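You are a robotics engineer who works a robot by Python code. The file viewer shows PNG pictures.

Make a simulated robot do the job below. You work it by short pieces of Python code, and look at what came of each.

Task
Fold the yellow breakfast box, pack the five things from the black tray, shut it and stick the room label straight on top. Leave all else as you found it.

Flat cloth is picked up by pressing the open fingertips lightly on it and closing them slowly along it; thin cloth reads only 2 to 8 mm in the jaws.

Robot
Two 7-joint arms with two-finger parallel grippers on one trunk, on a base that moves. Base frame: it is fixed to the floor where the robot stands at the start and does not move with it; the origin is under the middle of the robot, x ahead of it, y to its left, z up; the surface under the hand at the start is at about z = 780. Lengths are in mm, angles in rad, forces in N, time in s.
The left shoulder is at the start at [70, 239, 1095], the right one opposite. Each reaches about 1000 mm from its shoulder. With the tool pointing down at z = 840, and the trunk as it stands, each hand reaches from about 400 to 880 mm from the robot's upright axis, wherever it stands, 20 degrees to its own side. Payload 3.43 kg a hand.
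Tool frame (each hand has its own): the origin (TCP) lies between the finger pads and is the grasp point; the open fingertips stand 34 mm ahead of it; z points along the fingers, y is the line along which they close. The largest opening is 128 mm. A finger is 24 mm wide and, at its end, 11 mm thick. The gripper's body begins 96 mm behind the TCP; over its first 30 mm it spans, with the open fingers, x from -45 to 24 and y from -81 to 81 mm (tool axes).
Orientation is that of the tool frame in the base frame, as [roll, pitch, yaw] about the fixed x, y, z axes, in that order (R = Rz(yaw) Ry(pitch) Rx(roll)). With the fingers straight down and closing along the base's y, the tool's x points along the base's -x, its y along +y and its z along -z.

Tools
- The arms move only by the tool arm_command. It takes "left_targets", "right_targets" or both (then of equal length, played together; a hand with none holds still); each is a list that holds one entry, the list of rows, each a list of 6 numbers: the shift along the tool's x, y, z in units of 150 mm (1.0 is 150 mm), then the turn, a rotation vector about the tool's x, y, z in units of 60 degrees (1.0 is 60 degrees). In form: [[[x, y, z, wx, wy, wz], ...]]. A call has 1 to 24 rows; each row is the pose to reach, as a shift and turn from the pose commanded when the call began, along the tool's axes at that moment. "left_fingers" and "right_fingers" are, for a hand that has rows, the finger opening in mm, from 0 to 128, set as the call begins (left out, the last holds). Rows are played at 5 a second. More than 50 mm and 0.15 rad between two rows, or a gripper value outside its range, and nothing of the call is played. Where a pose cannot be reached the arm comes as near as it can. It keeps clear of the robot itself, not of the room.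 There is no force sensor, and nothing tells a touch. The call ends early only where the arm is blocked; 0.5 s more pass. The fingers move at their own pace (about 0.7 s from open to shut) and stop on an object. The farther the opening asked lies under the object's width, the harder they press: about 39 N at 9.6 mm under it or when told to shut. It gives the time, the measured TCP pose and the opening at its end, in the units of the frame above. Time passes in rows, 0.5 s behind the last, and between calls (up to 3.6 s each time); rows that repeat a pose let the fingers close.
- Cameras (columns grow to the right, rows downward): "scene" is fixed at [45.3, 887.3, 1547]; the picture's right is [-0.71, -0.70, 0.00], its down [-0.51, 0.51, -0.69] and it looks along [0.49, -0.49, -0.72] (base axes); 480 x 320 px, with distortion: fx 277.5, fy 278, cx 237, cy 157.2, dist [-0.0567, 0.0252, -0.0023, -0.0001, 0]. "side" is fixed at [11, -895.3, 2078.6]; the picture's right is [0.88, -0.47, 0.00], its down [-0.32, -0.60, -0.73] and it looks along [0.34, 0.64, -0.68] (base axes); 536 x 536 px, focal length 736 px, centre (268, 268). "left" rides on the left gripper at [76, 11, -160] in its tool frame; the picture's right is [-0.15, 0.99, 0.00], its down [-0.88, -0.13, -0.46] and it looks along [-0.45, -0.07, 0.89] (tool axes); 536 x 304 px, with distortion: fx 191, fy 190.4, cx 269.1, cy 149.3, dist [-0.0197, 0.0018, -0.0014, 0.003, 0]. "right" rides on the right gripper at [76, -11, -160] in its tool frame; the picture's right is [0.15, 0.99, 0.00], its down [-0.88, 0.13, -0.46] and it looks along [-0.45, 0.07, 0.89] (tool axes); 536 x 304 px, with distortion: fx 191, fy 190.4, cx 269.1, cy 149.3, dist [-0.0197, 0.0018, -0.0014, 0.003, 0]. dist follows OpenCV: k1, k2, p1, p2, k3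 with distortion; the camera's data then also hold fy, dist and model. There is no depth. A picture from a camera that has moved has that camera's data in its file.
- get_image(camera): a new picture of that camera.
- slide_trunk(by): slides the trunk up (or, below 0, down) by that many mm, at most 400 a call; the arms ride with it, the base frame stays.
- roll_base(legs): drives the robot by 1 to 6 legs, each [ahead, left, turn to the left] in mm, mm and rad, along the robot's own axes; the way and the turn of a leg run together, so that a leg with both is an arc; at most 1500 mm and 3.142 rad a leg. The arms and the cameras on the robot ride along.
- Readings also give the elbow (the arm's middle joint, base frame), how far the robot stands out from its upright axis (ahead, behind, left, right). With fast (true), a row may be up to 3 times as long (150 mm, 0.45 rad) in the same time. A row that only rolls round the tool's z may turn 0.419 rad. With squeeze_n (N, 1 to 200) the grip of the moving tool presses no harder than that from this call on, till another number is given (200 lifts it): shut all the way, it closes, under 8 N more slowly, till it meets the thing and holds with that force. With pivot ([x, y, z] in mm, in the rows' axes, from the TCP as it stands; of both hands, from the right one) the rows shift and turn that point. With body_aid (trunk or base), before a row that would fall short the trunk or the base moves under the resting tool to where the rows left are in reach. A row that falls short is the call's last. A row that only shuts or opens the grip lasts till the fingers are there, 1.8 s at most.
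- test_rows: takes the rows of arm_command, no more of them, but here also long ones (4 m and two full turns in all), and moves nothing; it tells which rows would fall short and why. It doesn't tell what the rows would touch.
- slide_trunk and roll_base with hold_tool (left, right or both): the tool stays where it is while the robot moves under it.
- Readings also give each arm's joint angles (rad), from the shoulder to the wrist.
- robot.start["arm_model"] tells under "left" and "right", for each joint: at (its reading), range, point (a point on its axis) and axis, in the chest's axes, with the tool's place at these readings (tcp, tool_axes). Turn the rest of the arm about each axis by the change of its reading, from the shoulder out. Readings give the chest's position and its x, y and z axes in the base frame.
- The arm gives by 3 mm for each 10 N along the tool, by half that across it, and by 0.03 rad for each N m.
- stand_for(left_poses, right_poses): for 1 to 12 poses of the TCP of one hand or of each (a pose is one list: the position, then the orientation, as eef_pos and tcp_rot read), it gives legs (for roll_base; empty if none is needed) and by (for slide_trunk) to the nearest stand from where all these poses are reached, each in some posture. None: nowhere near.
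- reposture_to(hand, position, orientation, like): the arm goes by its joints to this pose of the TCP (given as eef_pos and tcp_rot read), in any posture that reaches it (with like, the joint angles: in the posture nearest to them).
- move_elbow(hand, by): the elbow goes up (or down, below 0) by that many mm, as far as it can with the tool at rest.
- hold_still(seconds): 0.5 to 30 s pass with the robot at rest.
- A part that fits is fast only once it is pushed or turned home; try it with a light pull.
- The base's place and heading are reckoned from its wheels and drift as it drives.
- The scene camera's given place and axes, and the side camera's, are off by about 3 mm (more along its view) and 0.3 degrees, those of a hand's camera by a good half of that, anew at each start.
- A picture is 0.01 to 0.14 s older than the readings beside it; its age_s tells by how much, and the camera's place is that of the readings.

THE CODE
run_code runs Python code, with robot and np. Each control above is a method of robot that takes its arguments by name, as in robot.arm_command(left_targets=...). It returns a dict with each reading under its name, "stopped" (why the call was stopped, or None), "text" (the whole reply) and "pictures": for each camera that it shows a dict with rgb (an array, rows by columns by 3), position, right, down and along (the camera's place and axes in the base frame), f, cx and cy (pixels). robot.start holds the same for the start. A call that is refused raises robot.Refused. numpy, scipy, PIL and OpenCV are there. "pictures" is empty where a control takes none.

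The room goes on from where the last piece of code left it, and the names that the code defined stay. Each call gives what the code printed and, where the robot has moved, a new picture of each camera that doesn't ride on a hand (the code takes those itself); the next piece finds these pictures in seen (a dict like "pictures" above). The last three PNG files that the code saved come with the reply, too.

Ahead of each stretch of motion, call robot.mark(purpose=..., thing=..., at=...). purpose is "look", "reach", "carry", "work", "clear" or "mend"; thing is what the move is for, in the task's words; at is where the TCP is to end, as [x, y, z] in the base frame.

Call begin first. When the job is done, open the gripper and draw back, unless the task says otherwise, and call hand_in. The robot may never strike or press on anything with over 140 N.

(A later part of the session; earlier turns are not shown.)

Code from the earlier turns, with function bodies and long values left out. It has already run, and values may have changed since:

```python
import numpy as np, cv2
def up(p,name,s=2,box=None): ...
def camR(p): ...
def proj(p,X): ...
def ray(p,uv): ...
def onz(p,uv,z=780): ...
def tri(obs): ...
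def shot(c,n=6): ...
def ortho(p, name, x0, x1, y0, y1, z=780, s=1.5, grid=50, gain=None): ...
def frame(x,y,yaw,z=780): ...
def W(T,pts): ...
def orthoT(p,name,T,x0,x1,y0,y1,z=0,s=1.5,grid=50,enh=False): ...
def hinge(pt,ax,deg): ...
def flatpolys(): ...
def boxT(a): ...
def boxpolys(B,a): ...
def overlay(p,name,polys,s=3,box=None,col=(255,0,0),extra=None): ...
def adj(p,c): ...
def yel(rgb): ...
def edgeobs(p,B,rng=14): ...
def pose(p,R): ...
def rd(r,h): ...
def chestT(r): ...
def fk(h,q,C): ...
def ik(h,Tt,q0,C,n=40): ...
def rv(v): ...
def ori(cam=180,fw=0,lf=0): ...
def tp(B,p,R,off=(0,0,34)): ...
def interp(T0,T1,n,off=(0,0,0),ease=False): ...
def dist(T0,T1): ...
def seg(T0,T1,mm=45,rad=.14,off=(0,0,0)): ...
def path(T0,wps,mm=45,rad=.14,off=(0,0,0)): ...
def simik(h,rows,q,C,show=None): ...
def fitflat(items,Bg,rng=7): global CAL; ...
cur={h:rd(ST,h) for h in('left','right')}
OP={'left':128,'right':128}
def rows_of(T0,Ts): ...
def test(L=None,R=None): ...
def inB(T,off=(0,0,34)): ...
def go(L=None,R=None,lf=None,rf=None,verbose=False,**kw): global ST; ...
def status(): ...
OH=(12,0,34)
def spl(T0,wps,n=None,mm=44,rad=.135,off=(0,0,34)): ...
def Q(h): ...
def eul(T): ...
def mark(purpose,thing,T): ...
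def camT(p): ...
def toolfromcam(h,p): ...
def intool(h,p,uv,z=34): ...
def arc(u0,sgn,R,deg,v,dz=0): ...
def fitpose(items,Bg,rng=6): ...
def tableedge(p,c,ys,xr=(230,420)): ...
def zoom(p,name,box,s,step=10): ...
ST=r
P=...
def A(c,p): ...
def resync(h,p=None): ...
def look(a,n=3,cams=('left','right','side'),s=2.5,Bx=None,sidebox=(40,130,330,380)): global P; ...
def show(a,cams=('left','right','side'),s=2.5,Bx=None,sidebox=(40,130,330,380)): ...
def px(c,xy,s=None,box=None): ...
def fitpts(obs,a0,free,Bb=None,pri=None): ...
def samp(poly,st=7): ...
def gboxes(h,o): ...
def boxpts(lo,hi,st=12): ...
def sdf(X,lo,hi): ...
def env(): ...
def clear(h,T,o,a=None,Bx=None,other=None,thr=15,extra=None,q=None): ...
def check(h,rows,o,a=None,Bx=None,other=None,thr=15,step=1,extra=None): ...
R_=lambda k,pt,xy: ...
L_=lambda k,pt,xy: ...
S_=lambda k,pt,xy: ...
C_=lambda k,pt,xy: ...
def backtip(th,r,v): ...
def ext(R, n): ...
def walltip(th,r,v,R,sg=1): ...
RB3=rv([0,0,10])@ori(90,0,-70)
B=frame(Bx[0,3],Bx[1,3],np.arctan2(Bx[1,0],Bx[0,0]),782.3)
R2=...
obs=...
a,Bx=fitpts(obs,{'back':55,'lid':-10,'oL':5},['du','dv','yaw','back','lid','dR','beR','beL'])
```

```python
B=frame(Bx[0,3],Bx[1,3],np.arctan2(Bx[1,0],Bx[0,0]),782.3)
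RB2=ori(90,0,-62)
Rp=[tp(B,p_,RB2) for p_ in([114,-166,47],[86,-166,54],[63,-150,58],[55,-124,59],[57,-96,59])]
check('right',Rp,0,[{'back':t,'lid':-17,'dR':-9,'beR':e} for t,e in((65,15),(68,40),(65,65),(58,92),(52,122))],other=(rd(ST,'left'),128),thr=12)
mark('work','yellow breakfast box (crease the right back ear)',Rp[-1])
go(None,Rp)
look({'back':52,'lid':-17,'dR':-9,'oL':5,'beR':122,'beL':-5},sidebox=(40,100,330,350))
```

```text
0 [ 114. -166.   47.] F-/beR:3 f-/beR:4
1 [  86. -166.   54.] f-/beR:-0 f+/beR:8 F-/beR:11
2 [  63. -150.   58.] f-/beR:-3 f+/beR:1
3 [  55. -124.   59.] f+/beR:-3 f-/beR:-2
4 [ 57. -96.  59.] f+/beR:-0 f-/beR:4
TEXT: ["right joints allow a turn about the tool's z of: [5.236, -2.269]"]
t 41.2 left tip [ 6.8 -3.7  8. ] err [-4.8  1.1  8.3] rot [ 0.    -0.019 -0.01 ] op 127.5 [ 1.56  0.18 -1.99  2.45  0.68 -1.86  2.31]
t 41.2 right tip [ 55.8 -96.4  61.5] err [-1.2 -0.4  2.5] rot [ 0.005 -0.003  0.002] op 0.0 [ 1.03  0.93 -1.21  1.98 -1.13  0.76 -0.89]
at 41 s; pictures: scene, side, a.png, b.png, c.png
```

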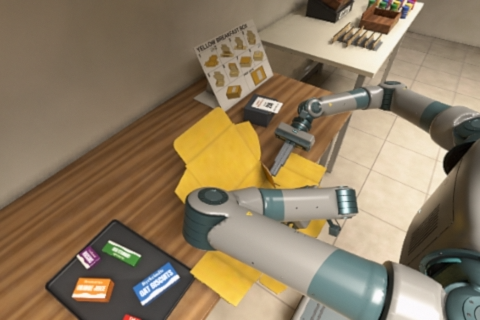

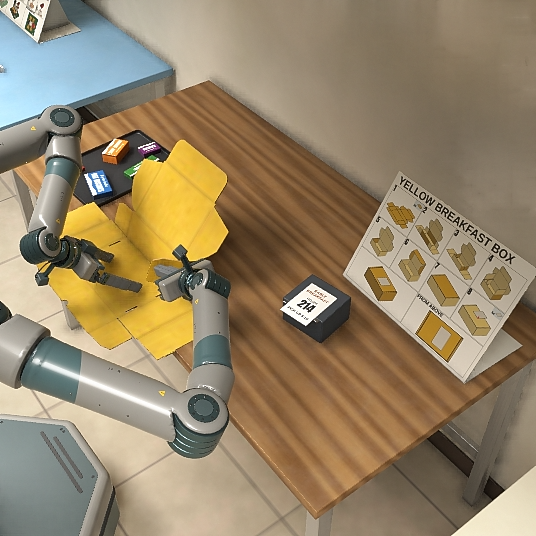

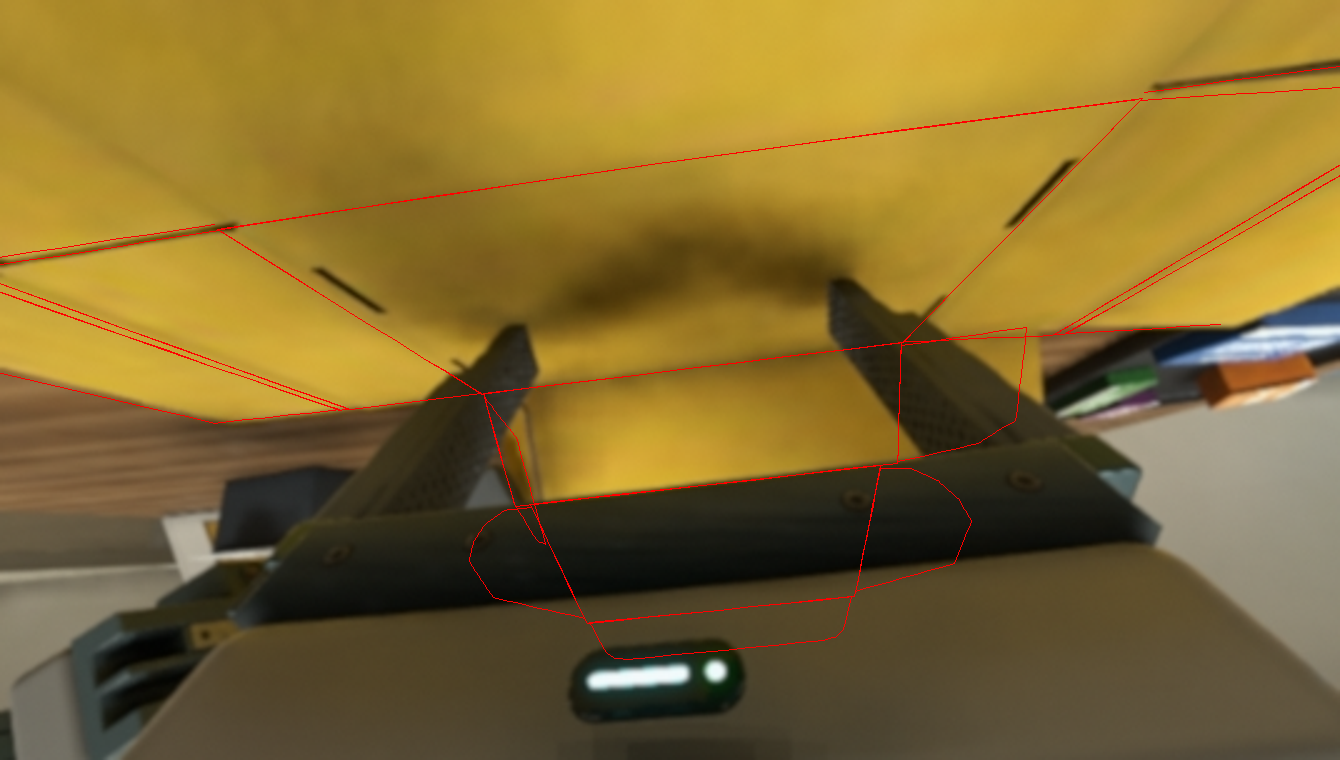

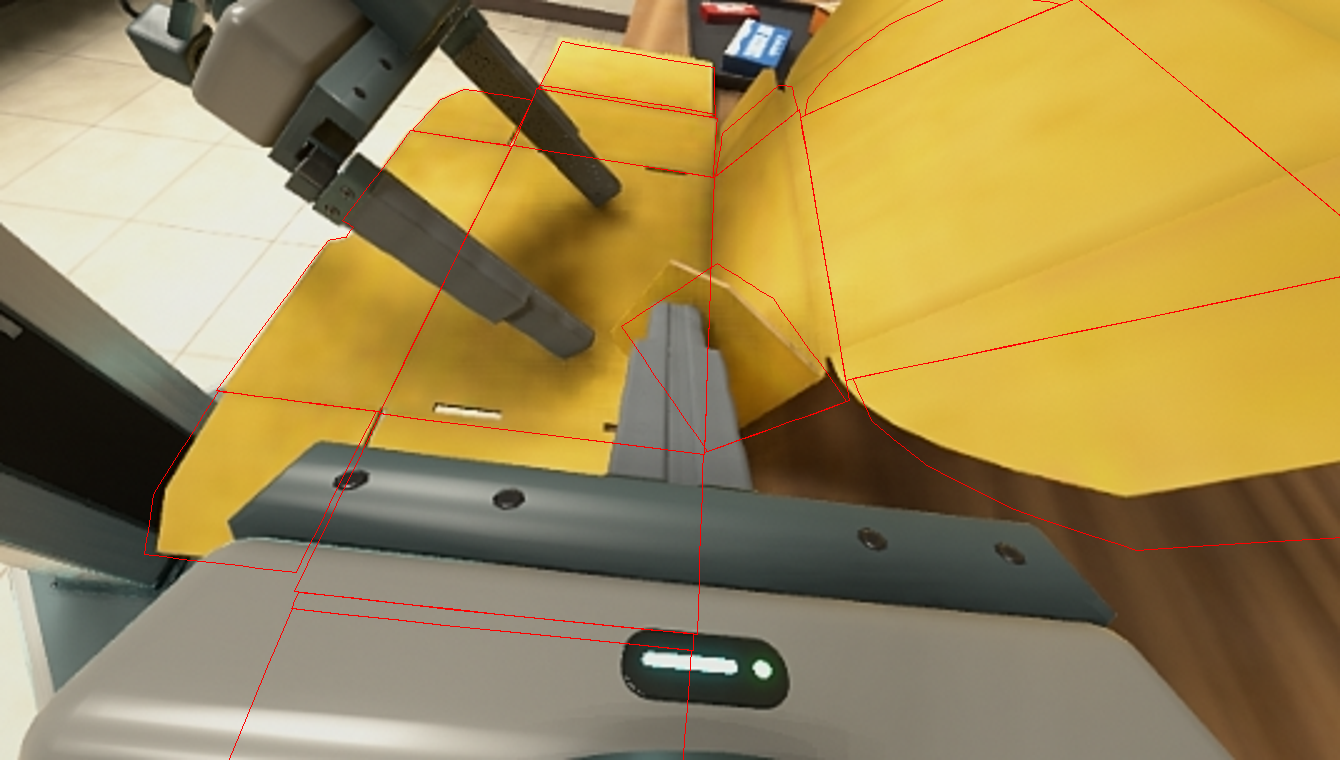

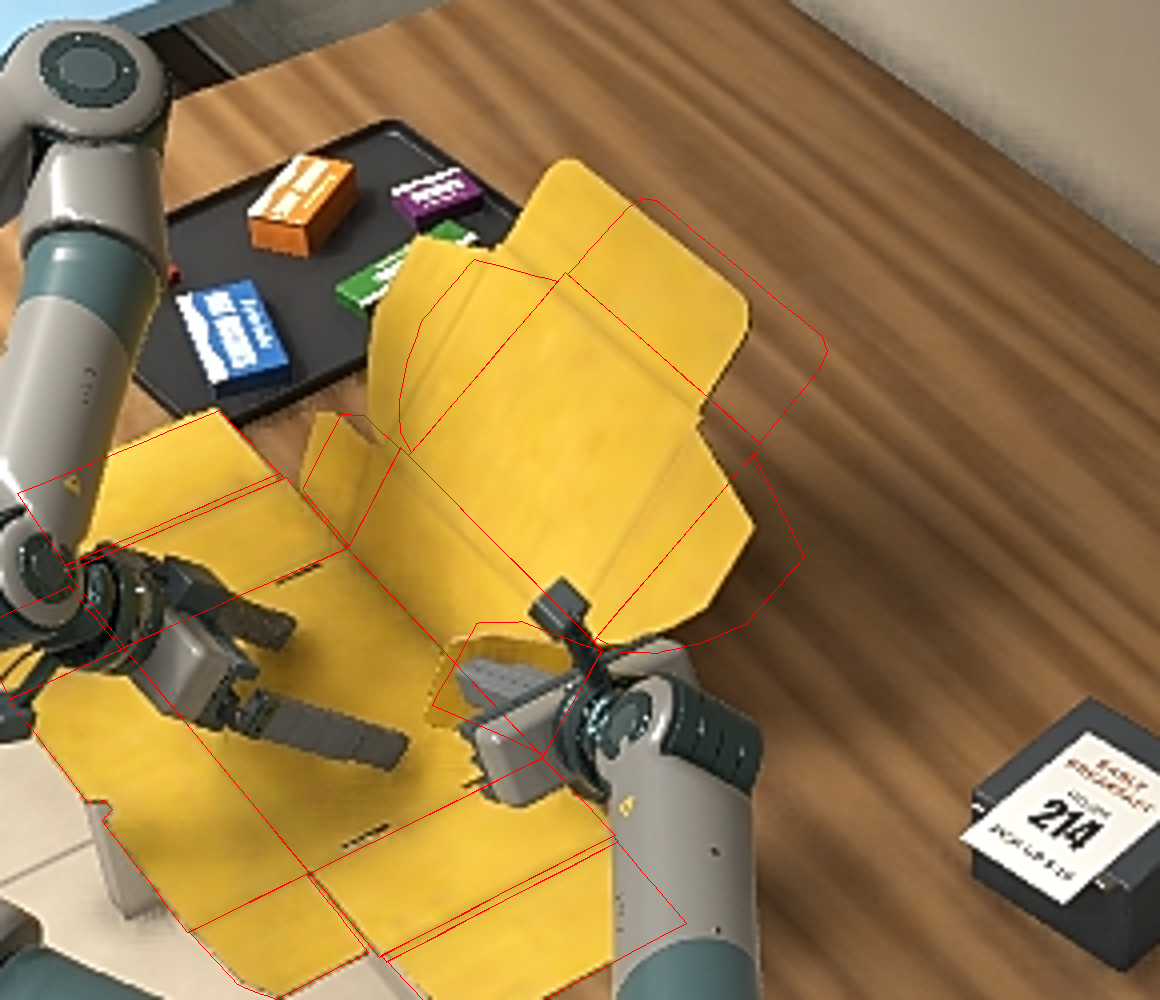

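```python
RF=rv([0,0,-12])@ori(90,0,-88)
Rp=[tp(B,[50,-135,62],RB2),tp(B,[28,-178,68],RB2)]
Rp+=spl(Rp[-1],[tp(B,[-70,-175,62],rv([0,0,-5])@ori(90,0,-70)),tp(B,[-170,-135,40],rv([0,0,-11])@ori(90,0,-83)),tp(B,[-190,-108,-2],RF),tp(B,[-180,-99,-22],RF),tp(B,[-152,-95,-22],RF)])
RH5=ori(180,10)
l0=inB(cur['left'],OH)
Lp=[cur['left']]*2+[tp(B,l0+[0,0,15],ori(180,41),OH)]
Lp+=interp(Lp[-1],tp(B,[4,28,8],RH5,OH),5,off=OH)+[tp(B,[4,28,0],RH5,OH),tp(B,[4,28,-8],RH5,OH)]
a={'back':50,'lid':-17,'dR':-9,'oL':5,'beR':50,'beL':-5}
check('right',Rp,0,a,other=(Lp,128),thr=15)
check('left',Lp[-3:],128,a,thr=15)
r=test(Lp+[Lp[-1]]*(len(Rp)-len(Lp)),Rp)
```

```text
0 [  50. -135.   62.] F+/beR:-2 f+/beR:4 F-/beR:10 f-/beR:10
1 [  28. -178.   68.] f+/beR:15
2 [ -12. -177.   67.] 
3 [ -52. -176.   64.] 
4 [ -91. -172.   60.] 
5 [-128. -159.   54.] 
6 [-161. -141.   45.] 
7 [-184. -121.   21.] 
8 [-187. -103.  -13.] f+/front:14
9 [-152.  -95.  -22.] F+/feR:5 F-/feR:7 F-/front:8 F+/front:8 f-/feR:8 f-/front:8 f+/feR:8 f+/front:8
0 [16. 28. 10.] f+/base:9 f-/base:9 f+/table:10 f-/table:10
1 [16. 28.  2.] f+/base:2 f-/base:2 f+/table:2 f-/table:2
2 [16. 28. -6.] f+/table:-6 f-/table:-6 f-/base:-5 f+/base:-4
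every row is in reach
at 41 s; pictures: scene, side
```

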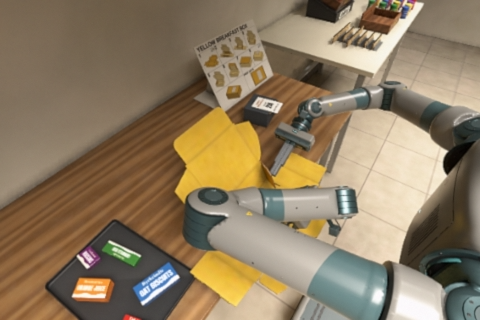

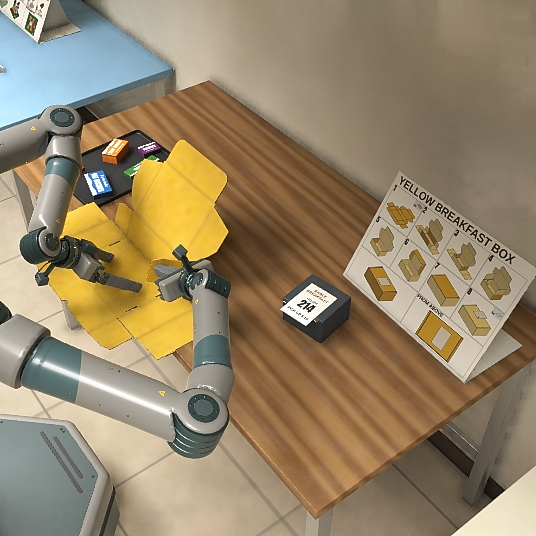

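```python
Lp=[cur['left']]+Lp
Rp=Rp[:-1]+[tp(B,[-170,-97,-22],RF),Rp[-1]]
mark('reach','yellow breakfast box (front wall)',Rp[-1])
go(Lp,Rp)
look(a,sidebox=(40,100,330,350))
```

```text
TEXT: ["left joints allow a turn about the tool's z of: [4.887, -1.396]", "right joints allow a turn about the tool's z of: [6.283, -1.571]"]
t 44.2 left tip [15.7 27.7  1.7] err [-0.1 -0.3  7.7] rot [-0.002 -0.003 -0.003] op 128.0 [ 1.64  0.44 -1.79  2.18  1.34 -1.4   1.74]
t 44.2 right tip [-153.9  -94.7  -21.6] err [-1.9  0.3  0.4] rot [ 0.004 -0.005  0.002] op 0.0 [ 0.07  1.07 -0.99  2.29 -0.32  0.29 -2.27]
at 44 s; pictures: scene, side, a.png, b.png, c.png
```

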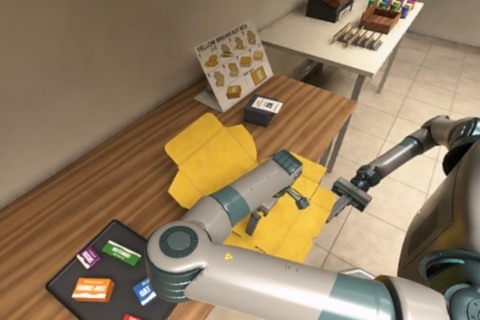

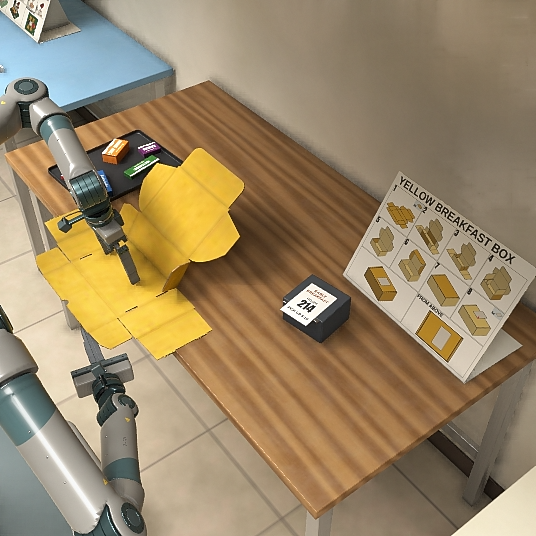

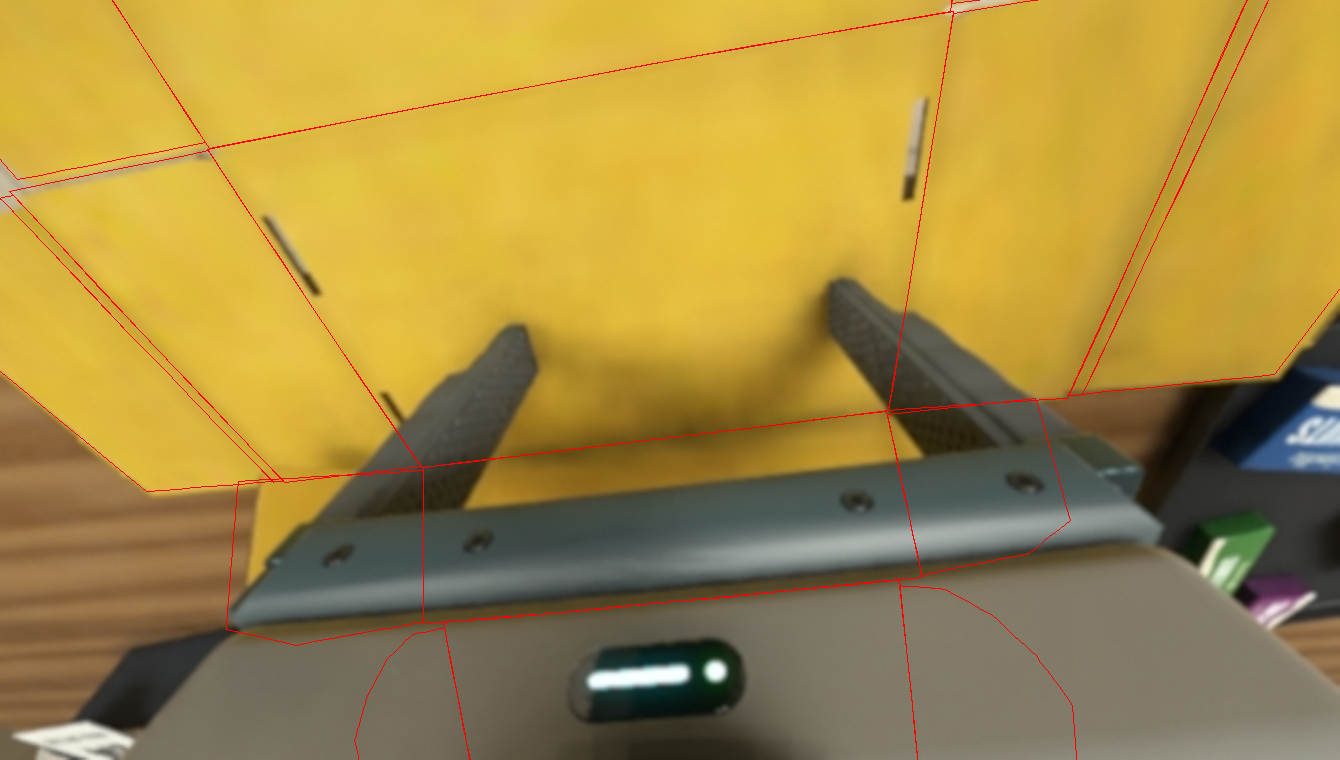

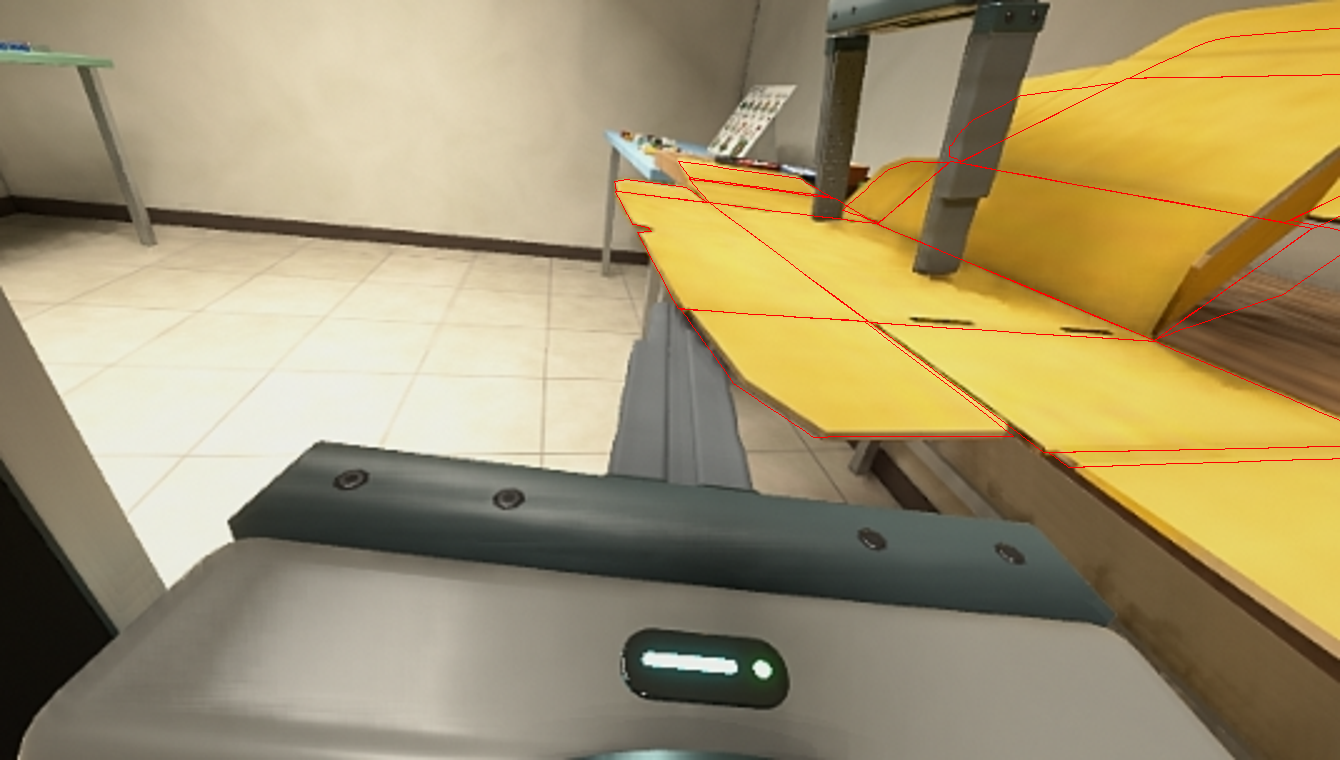

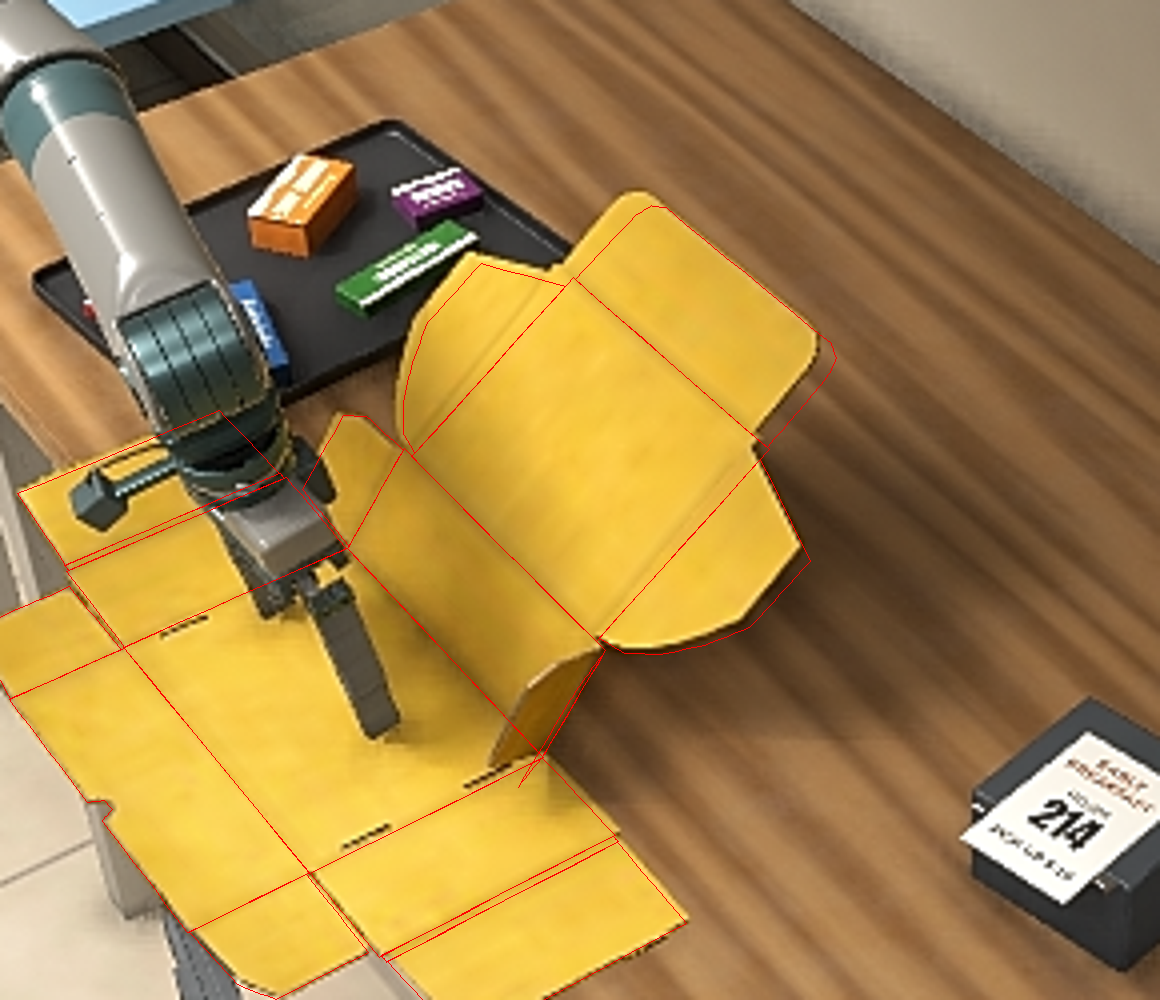

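```python
obs=[S_('iR',(76,-293.5),(688,920)),S_('dL',(290,188),(469,253)),S_('dR',(290,-188),(801,545)),S_('lid',(322,-115),(756,439)),S_('lid',(322,115),(556,267)),S_('beR',(84.5,-201),(491,763)),S_('beR',(145,-201),(527,688)),S_('beL',(145,201),(339,416)),S_('lid',(163,-114),(599,641)),
 R_('beR',(84.5,-201),(1190,268)),R_('feR',(-145,-201),(822,434)),R_('base',(-83,-125),(871,322)),L_('iR',(76,-293.5),(149,490)),L_('base',(-83,-125),(207,153)),L_('base',(-83,125),(950,10))]
a,Bx=fitpts(obs,{'back':55,'lid':-17,'oL':5,'dR':-9,'beL':-5,'beR':65},['du','dv','yaw','back','lid','beR'])
B=frame(Bx[0,3],Bx[1,3],np.arctan2(Bx[1,0],Bx[0,0]),782.3);a={k:v for k,v in a.items() if k not in('du','dv','yaw')}
ths=[4,16,32,50,68,86,104,118,130,139];tl=[88,88,88,86,82,78,74,71,70,70]
Rp=[]
for t,k in zip(ths,tl):
    R=rv([0,0,-12])@ori(90,0,-k);Rp.append(tp(B,walltip(t,66 if t>10 else 67,-94,R,-1)+[1.5,0,0],R))
check('right',Rp,0,[dict(a,front=t) for t in ths],other=(rd(ST,'left'),128),thr=10)
print(clear('left',rd(ST,'left'),128,dict(a,front=140)))
r=test(None,Rp)
```

```text
{'du': np.float64(1.3), 'dv': np.float64(-0.2), 'yaw': np.float64(0.2), 'back': np.float64(55.7), 'lid': np.float64(-19.1), 'beR': np.float64(69.5)} res [ 0.3  0.4 -0.2 -0.2 -0.2  1.  -0.1  0.4 -0.  -0.3 -2.7  2.1 -1.4 -0.1 -0.4 -0.9 -2.1 -0.7  1.1 -1.8 -0.1  1.8  0.3  0.4  0.3  1.6  0.2 -0.6  0.9  0.6]
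0 [-148.  -94.  -10.] F+/feR:-3 F-/feR:-1 f+/front:-0 f+/feR:-0 f-/feR:0 f-/front:1 F-/front:1 F+/front:3
1 [-148.  -94.    3.] F+/feR:-1 f+/front:0 f+/feR:1 F-/feR:3 f-/front:4 F+/front:4 f-/feR:4 F-/front:4
2 [-146.  -94.   20.] F+/feR:-1 f+/front:1 f+/feR:2 F+/front:5 f-/front:6 F-/feR:7 F-/front:8 f-/feR:8
3 [-136.  -94.   39.] F+/feR:-1 f+/front:0 f+/feR:3 F+/front:5 body/iR:8 f-/front:8
4 [-120.  -94.   55.] F+/feR:-1 f+/front:0 f+/feR:3 F+/front:4 f-/front:10
5 [-99. -94.  65.] f+/front:-0 F+/feR:0 F+/front:4 f+/feR:5
6 [-78. -94.  67.] f+/front:0 F+/feR:3 f+/feR:6 F+/front:7
7 [-63. -94.  66.] f+/front:2 F+/feR:6 f+/feR:7 f-/front:9
8 [-51. -94.  61.] f+/front:1 F+/feR:7 f-/front:8 f+/feR:8
9 [-42. -94.  56.] f+/front:1 f-/front:7 F+/feR:9 f+/feR:9
[(0.8, 'f-', 'base'), (1.2, 'f+', 'base'), (1.8, 'f+', 'table'), (2.0, 'f-', 'table'), (12.9, 'F-', 'front'), (13.7, 'F+', 'front')]
every row is in reach
at 44 s; pictures: scene, side
```

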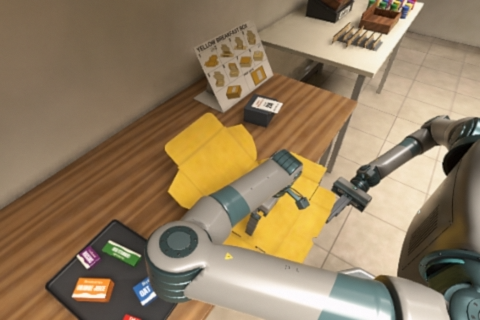

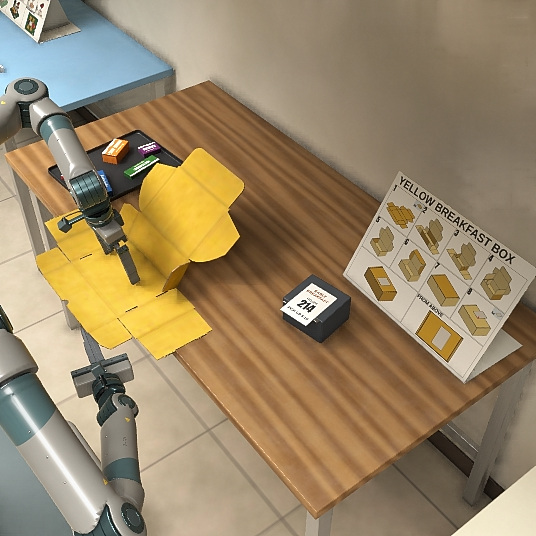

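```python
RF2=rv([0,0,-12])@ori(90,0,-70)
Rp.append(tp(B,walltip(142,66,-94,RF2,-1)+[1.5,0,0],RF2))
Rp+=[tp(B,walltip(t,r_,-96,RF2,-1),RF2) for t,r_ in((130,64),(110,62),(88,58),(68,54))]+[tp(B,[-137,-125,42],rv([0,0,-10])@ori(90,0,-68)),tp(B,[-139,-160,43],rv([0,0,-5])@ori(90,0,-64))]
check('right',Rp[-3:],0,dict(a,front=62),thr=12)
mark('work','yellow breakfast box (crease the front wall)',Rp[10])
go(None,Rp)
look(dict(a,front=72),sidebox=(20,130,310,380));SB=(20,130)
```

```text
0 [-118.  -96.   44.] F+/feR:-8 f+/front:-3 f+/feR:-3 F+/front:-0 F-/front:4 F-/feR:4 f-/front:4 f-/feR:4
1 [-137. -125.   42.] F+/feR:6 f+/feR:12
2 [-139. -160.   43.] F+/feR:9 f+/feR:11
TEXT: ['right hand out of reach, approached as far as the arm can: row 15 (row 15: joint 4 at its end (1 is at the shoulder); short by 22.0 mm and 0.0 rad)', "right joints allow a turn about the tool's z of: [6.283, -2.094]"]
t 48.0 left tip [15.6 27.6  2.6] err [ 1.  -0.5  8.6] rot [-0.001 -0.004  0.006] op 128.0 [ 1.65  0.44 -1.79  2.18  1.34 -1.41  1.75]
t 48.0 right tip [-99.2 -98.5  54.7] err [39.8 61.5 11.7] rot [ 0.109 -0.019 -0.117] op 0.0 [ 1.42  1.16 -2.09  2.52 -0.32 -0.12 -1.8 ]
at 48 s; pictures: scene, side, a.png, b.png, c.png
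```

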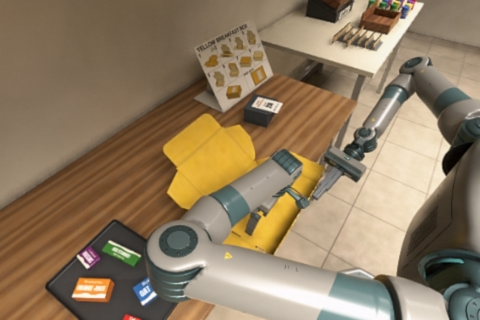

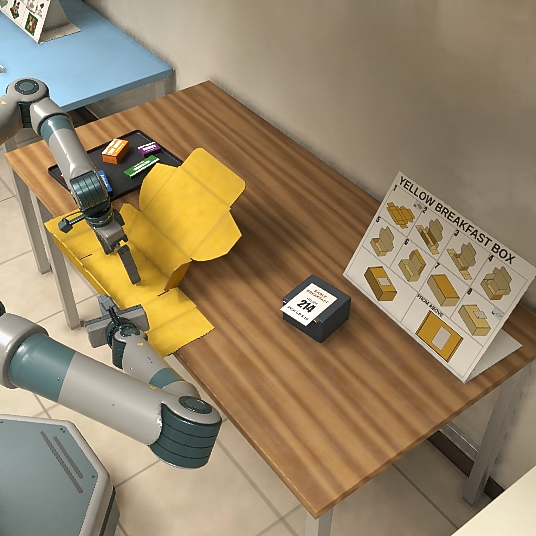

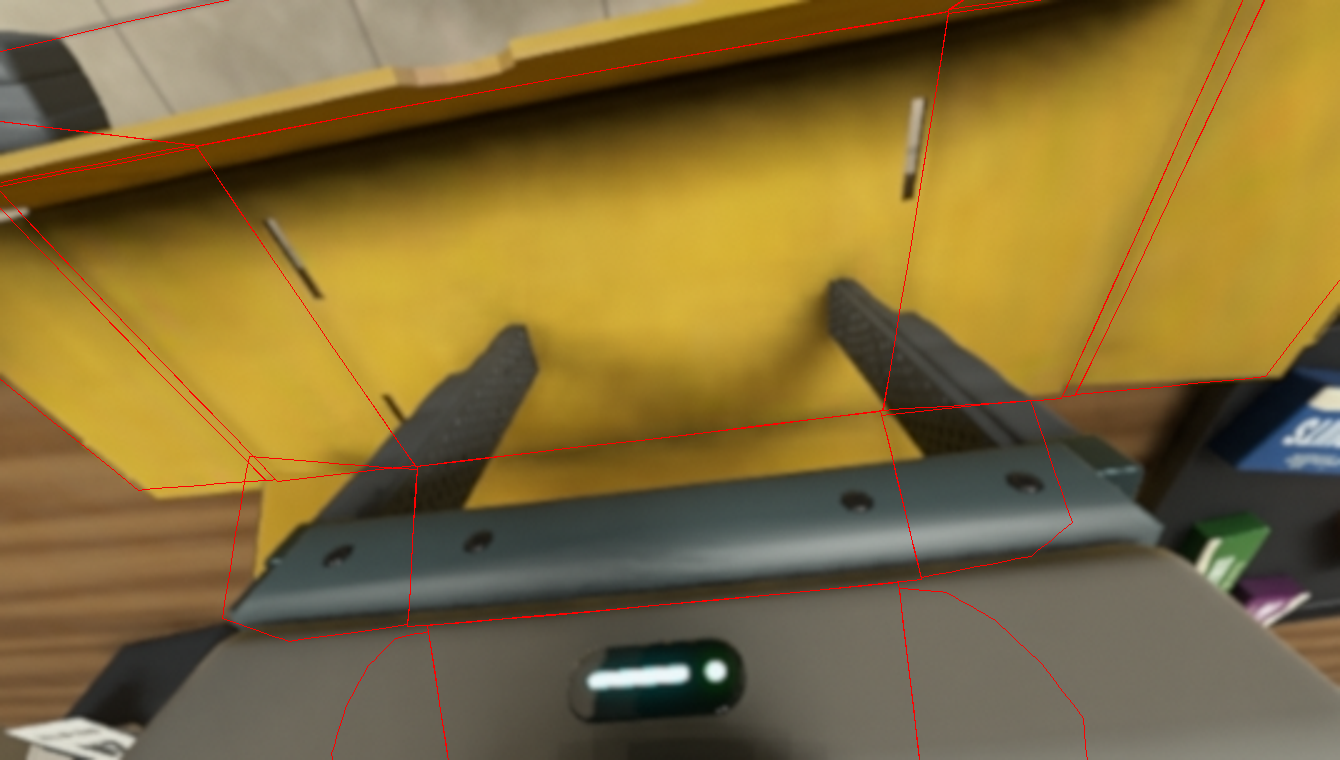

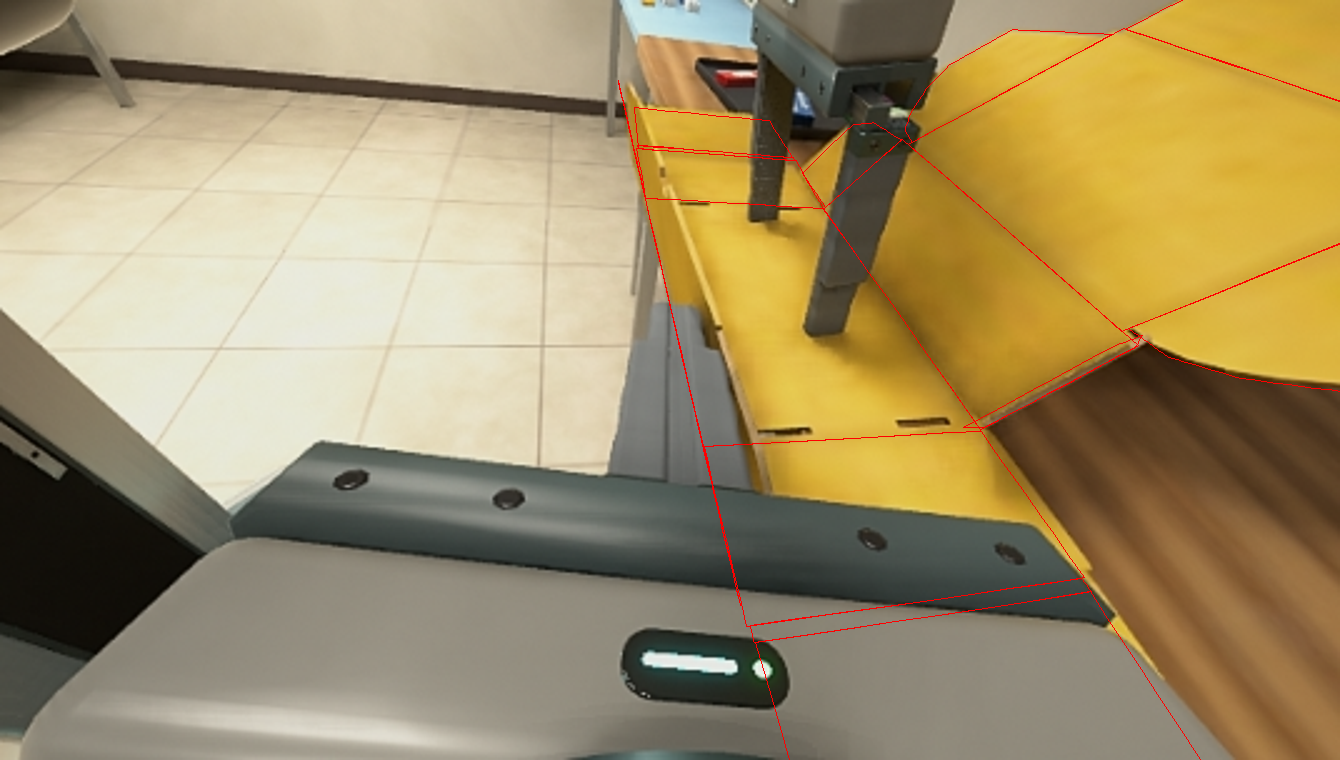

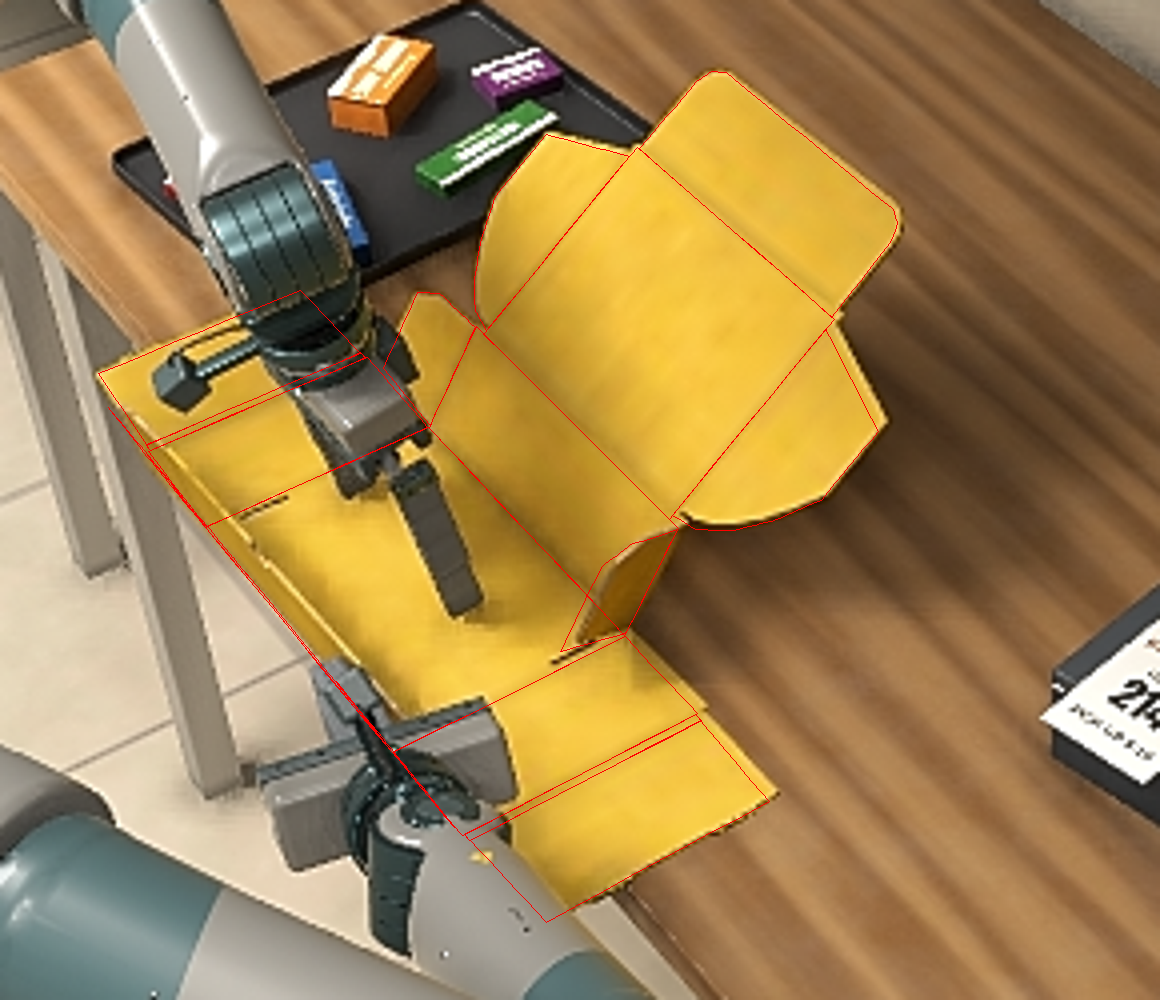

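```python
def go(L=None,R=None,lf=None,rf=None,verbose=False,pre=True,**kw):
    global ST
    H={h:list(x) for h,x in(('left',L),('right',R)) if x}
    n=max(len(x) for x in H.values())
    for h in H: H[h]+=[H[h][-1]]*(n-len(H[h]))
    F={'left':lf,'right':rf}
    for i in range(0,n,24):
        a=dict(kw);tk={}
        for h in H:
            a[h+'_targets']=tk[h+'_targets']=[rows_of(cur[h],H[h][i:i+24])]
            if F[h] is not None and i==0: a[h+'_fingers']=F[h]
        if pre:
            t=robot.test_rows(**tk)['text']
            if 'every row' not in t: print('NOT PLAYED',t);raise RuntimeError(t)
        r=robot.arm_command(**a);ST=r
        for h in H:
            cur[h]=H[h][i:i+24][-1]
            if F[h] is not None: OP[h]=F[h]
        known=('time_s','left_','right_','trunk travel','robot x','stands out','chest ','left joints allow','right joints allow')
        ex=[l for l in r['text'].split('\n') if not l.startswith(known)]
        if verbose: print(r['text'])
        elif ex: print('TEXT:',ex)
        if r['stopped'] or any('out of reach' in l for l in ex):
            print('STOPPED',r['stopped']);break
    status();return r
resync('right',P['right'])
Rp=[tp(B,[-106,-118,53],rv([0,0,-7])@ori(90,0,-68)),tp(B,[-122,-140,49],rv([0,0,-3])@ori(90,0,-66)),tp(B,[-137,-162,45],ori(90,0,-64))]
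simik('right',Rp,Q('right'),chestT(ST))
mark('reach','yellow breakfast box (right front ear)',Rp[-1])
go(None,Rp)
look(dict(a,front=72),sidebox=(20,130,310,380))
```

```text
right n 3 err 0.0 margin 0.04 [ 1.87  1.23 -2.51  2.45 -0.42  0.23 -1.75] elbow [ 186. -238. 1115.]
t 49.1 left tip [15.7 27.6  2.7] err [ 1.1 -0.5  8.6] rot [-0.001 -0.006  0.006] op 128.0 [ 1.64  0.44 -1.79  2.18  1.32 -1.4   1.75]
t 49.1 right tip [-138.3 -162.    46.1] err [-1.3  0.   1.1] rot [-0.003 -0.001 -0.005] op 0.0 [ 1.89  1.23 -2.56  2.46 -0.35  0.22 -1.84]
at 49 s; pictures: scene, side, a.png, b.png, c.png
```

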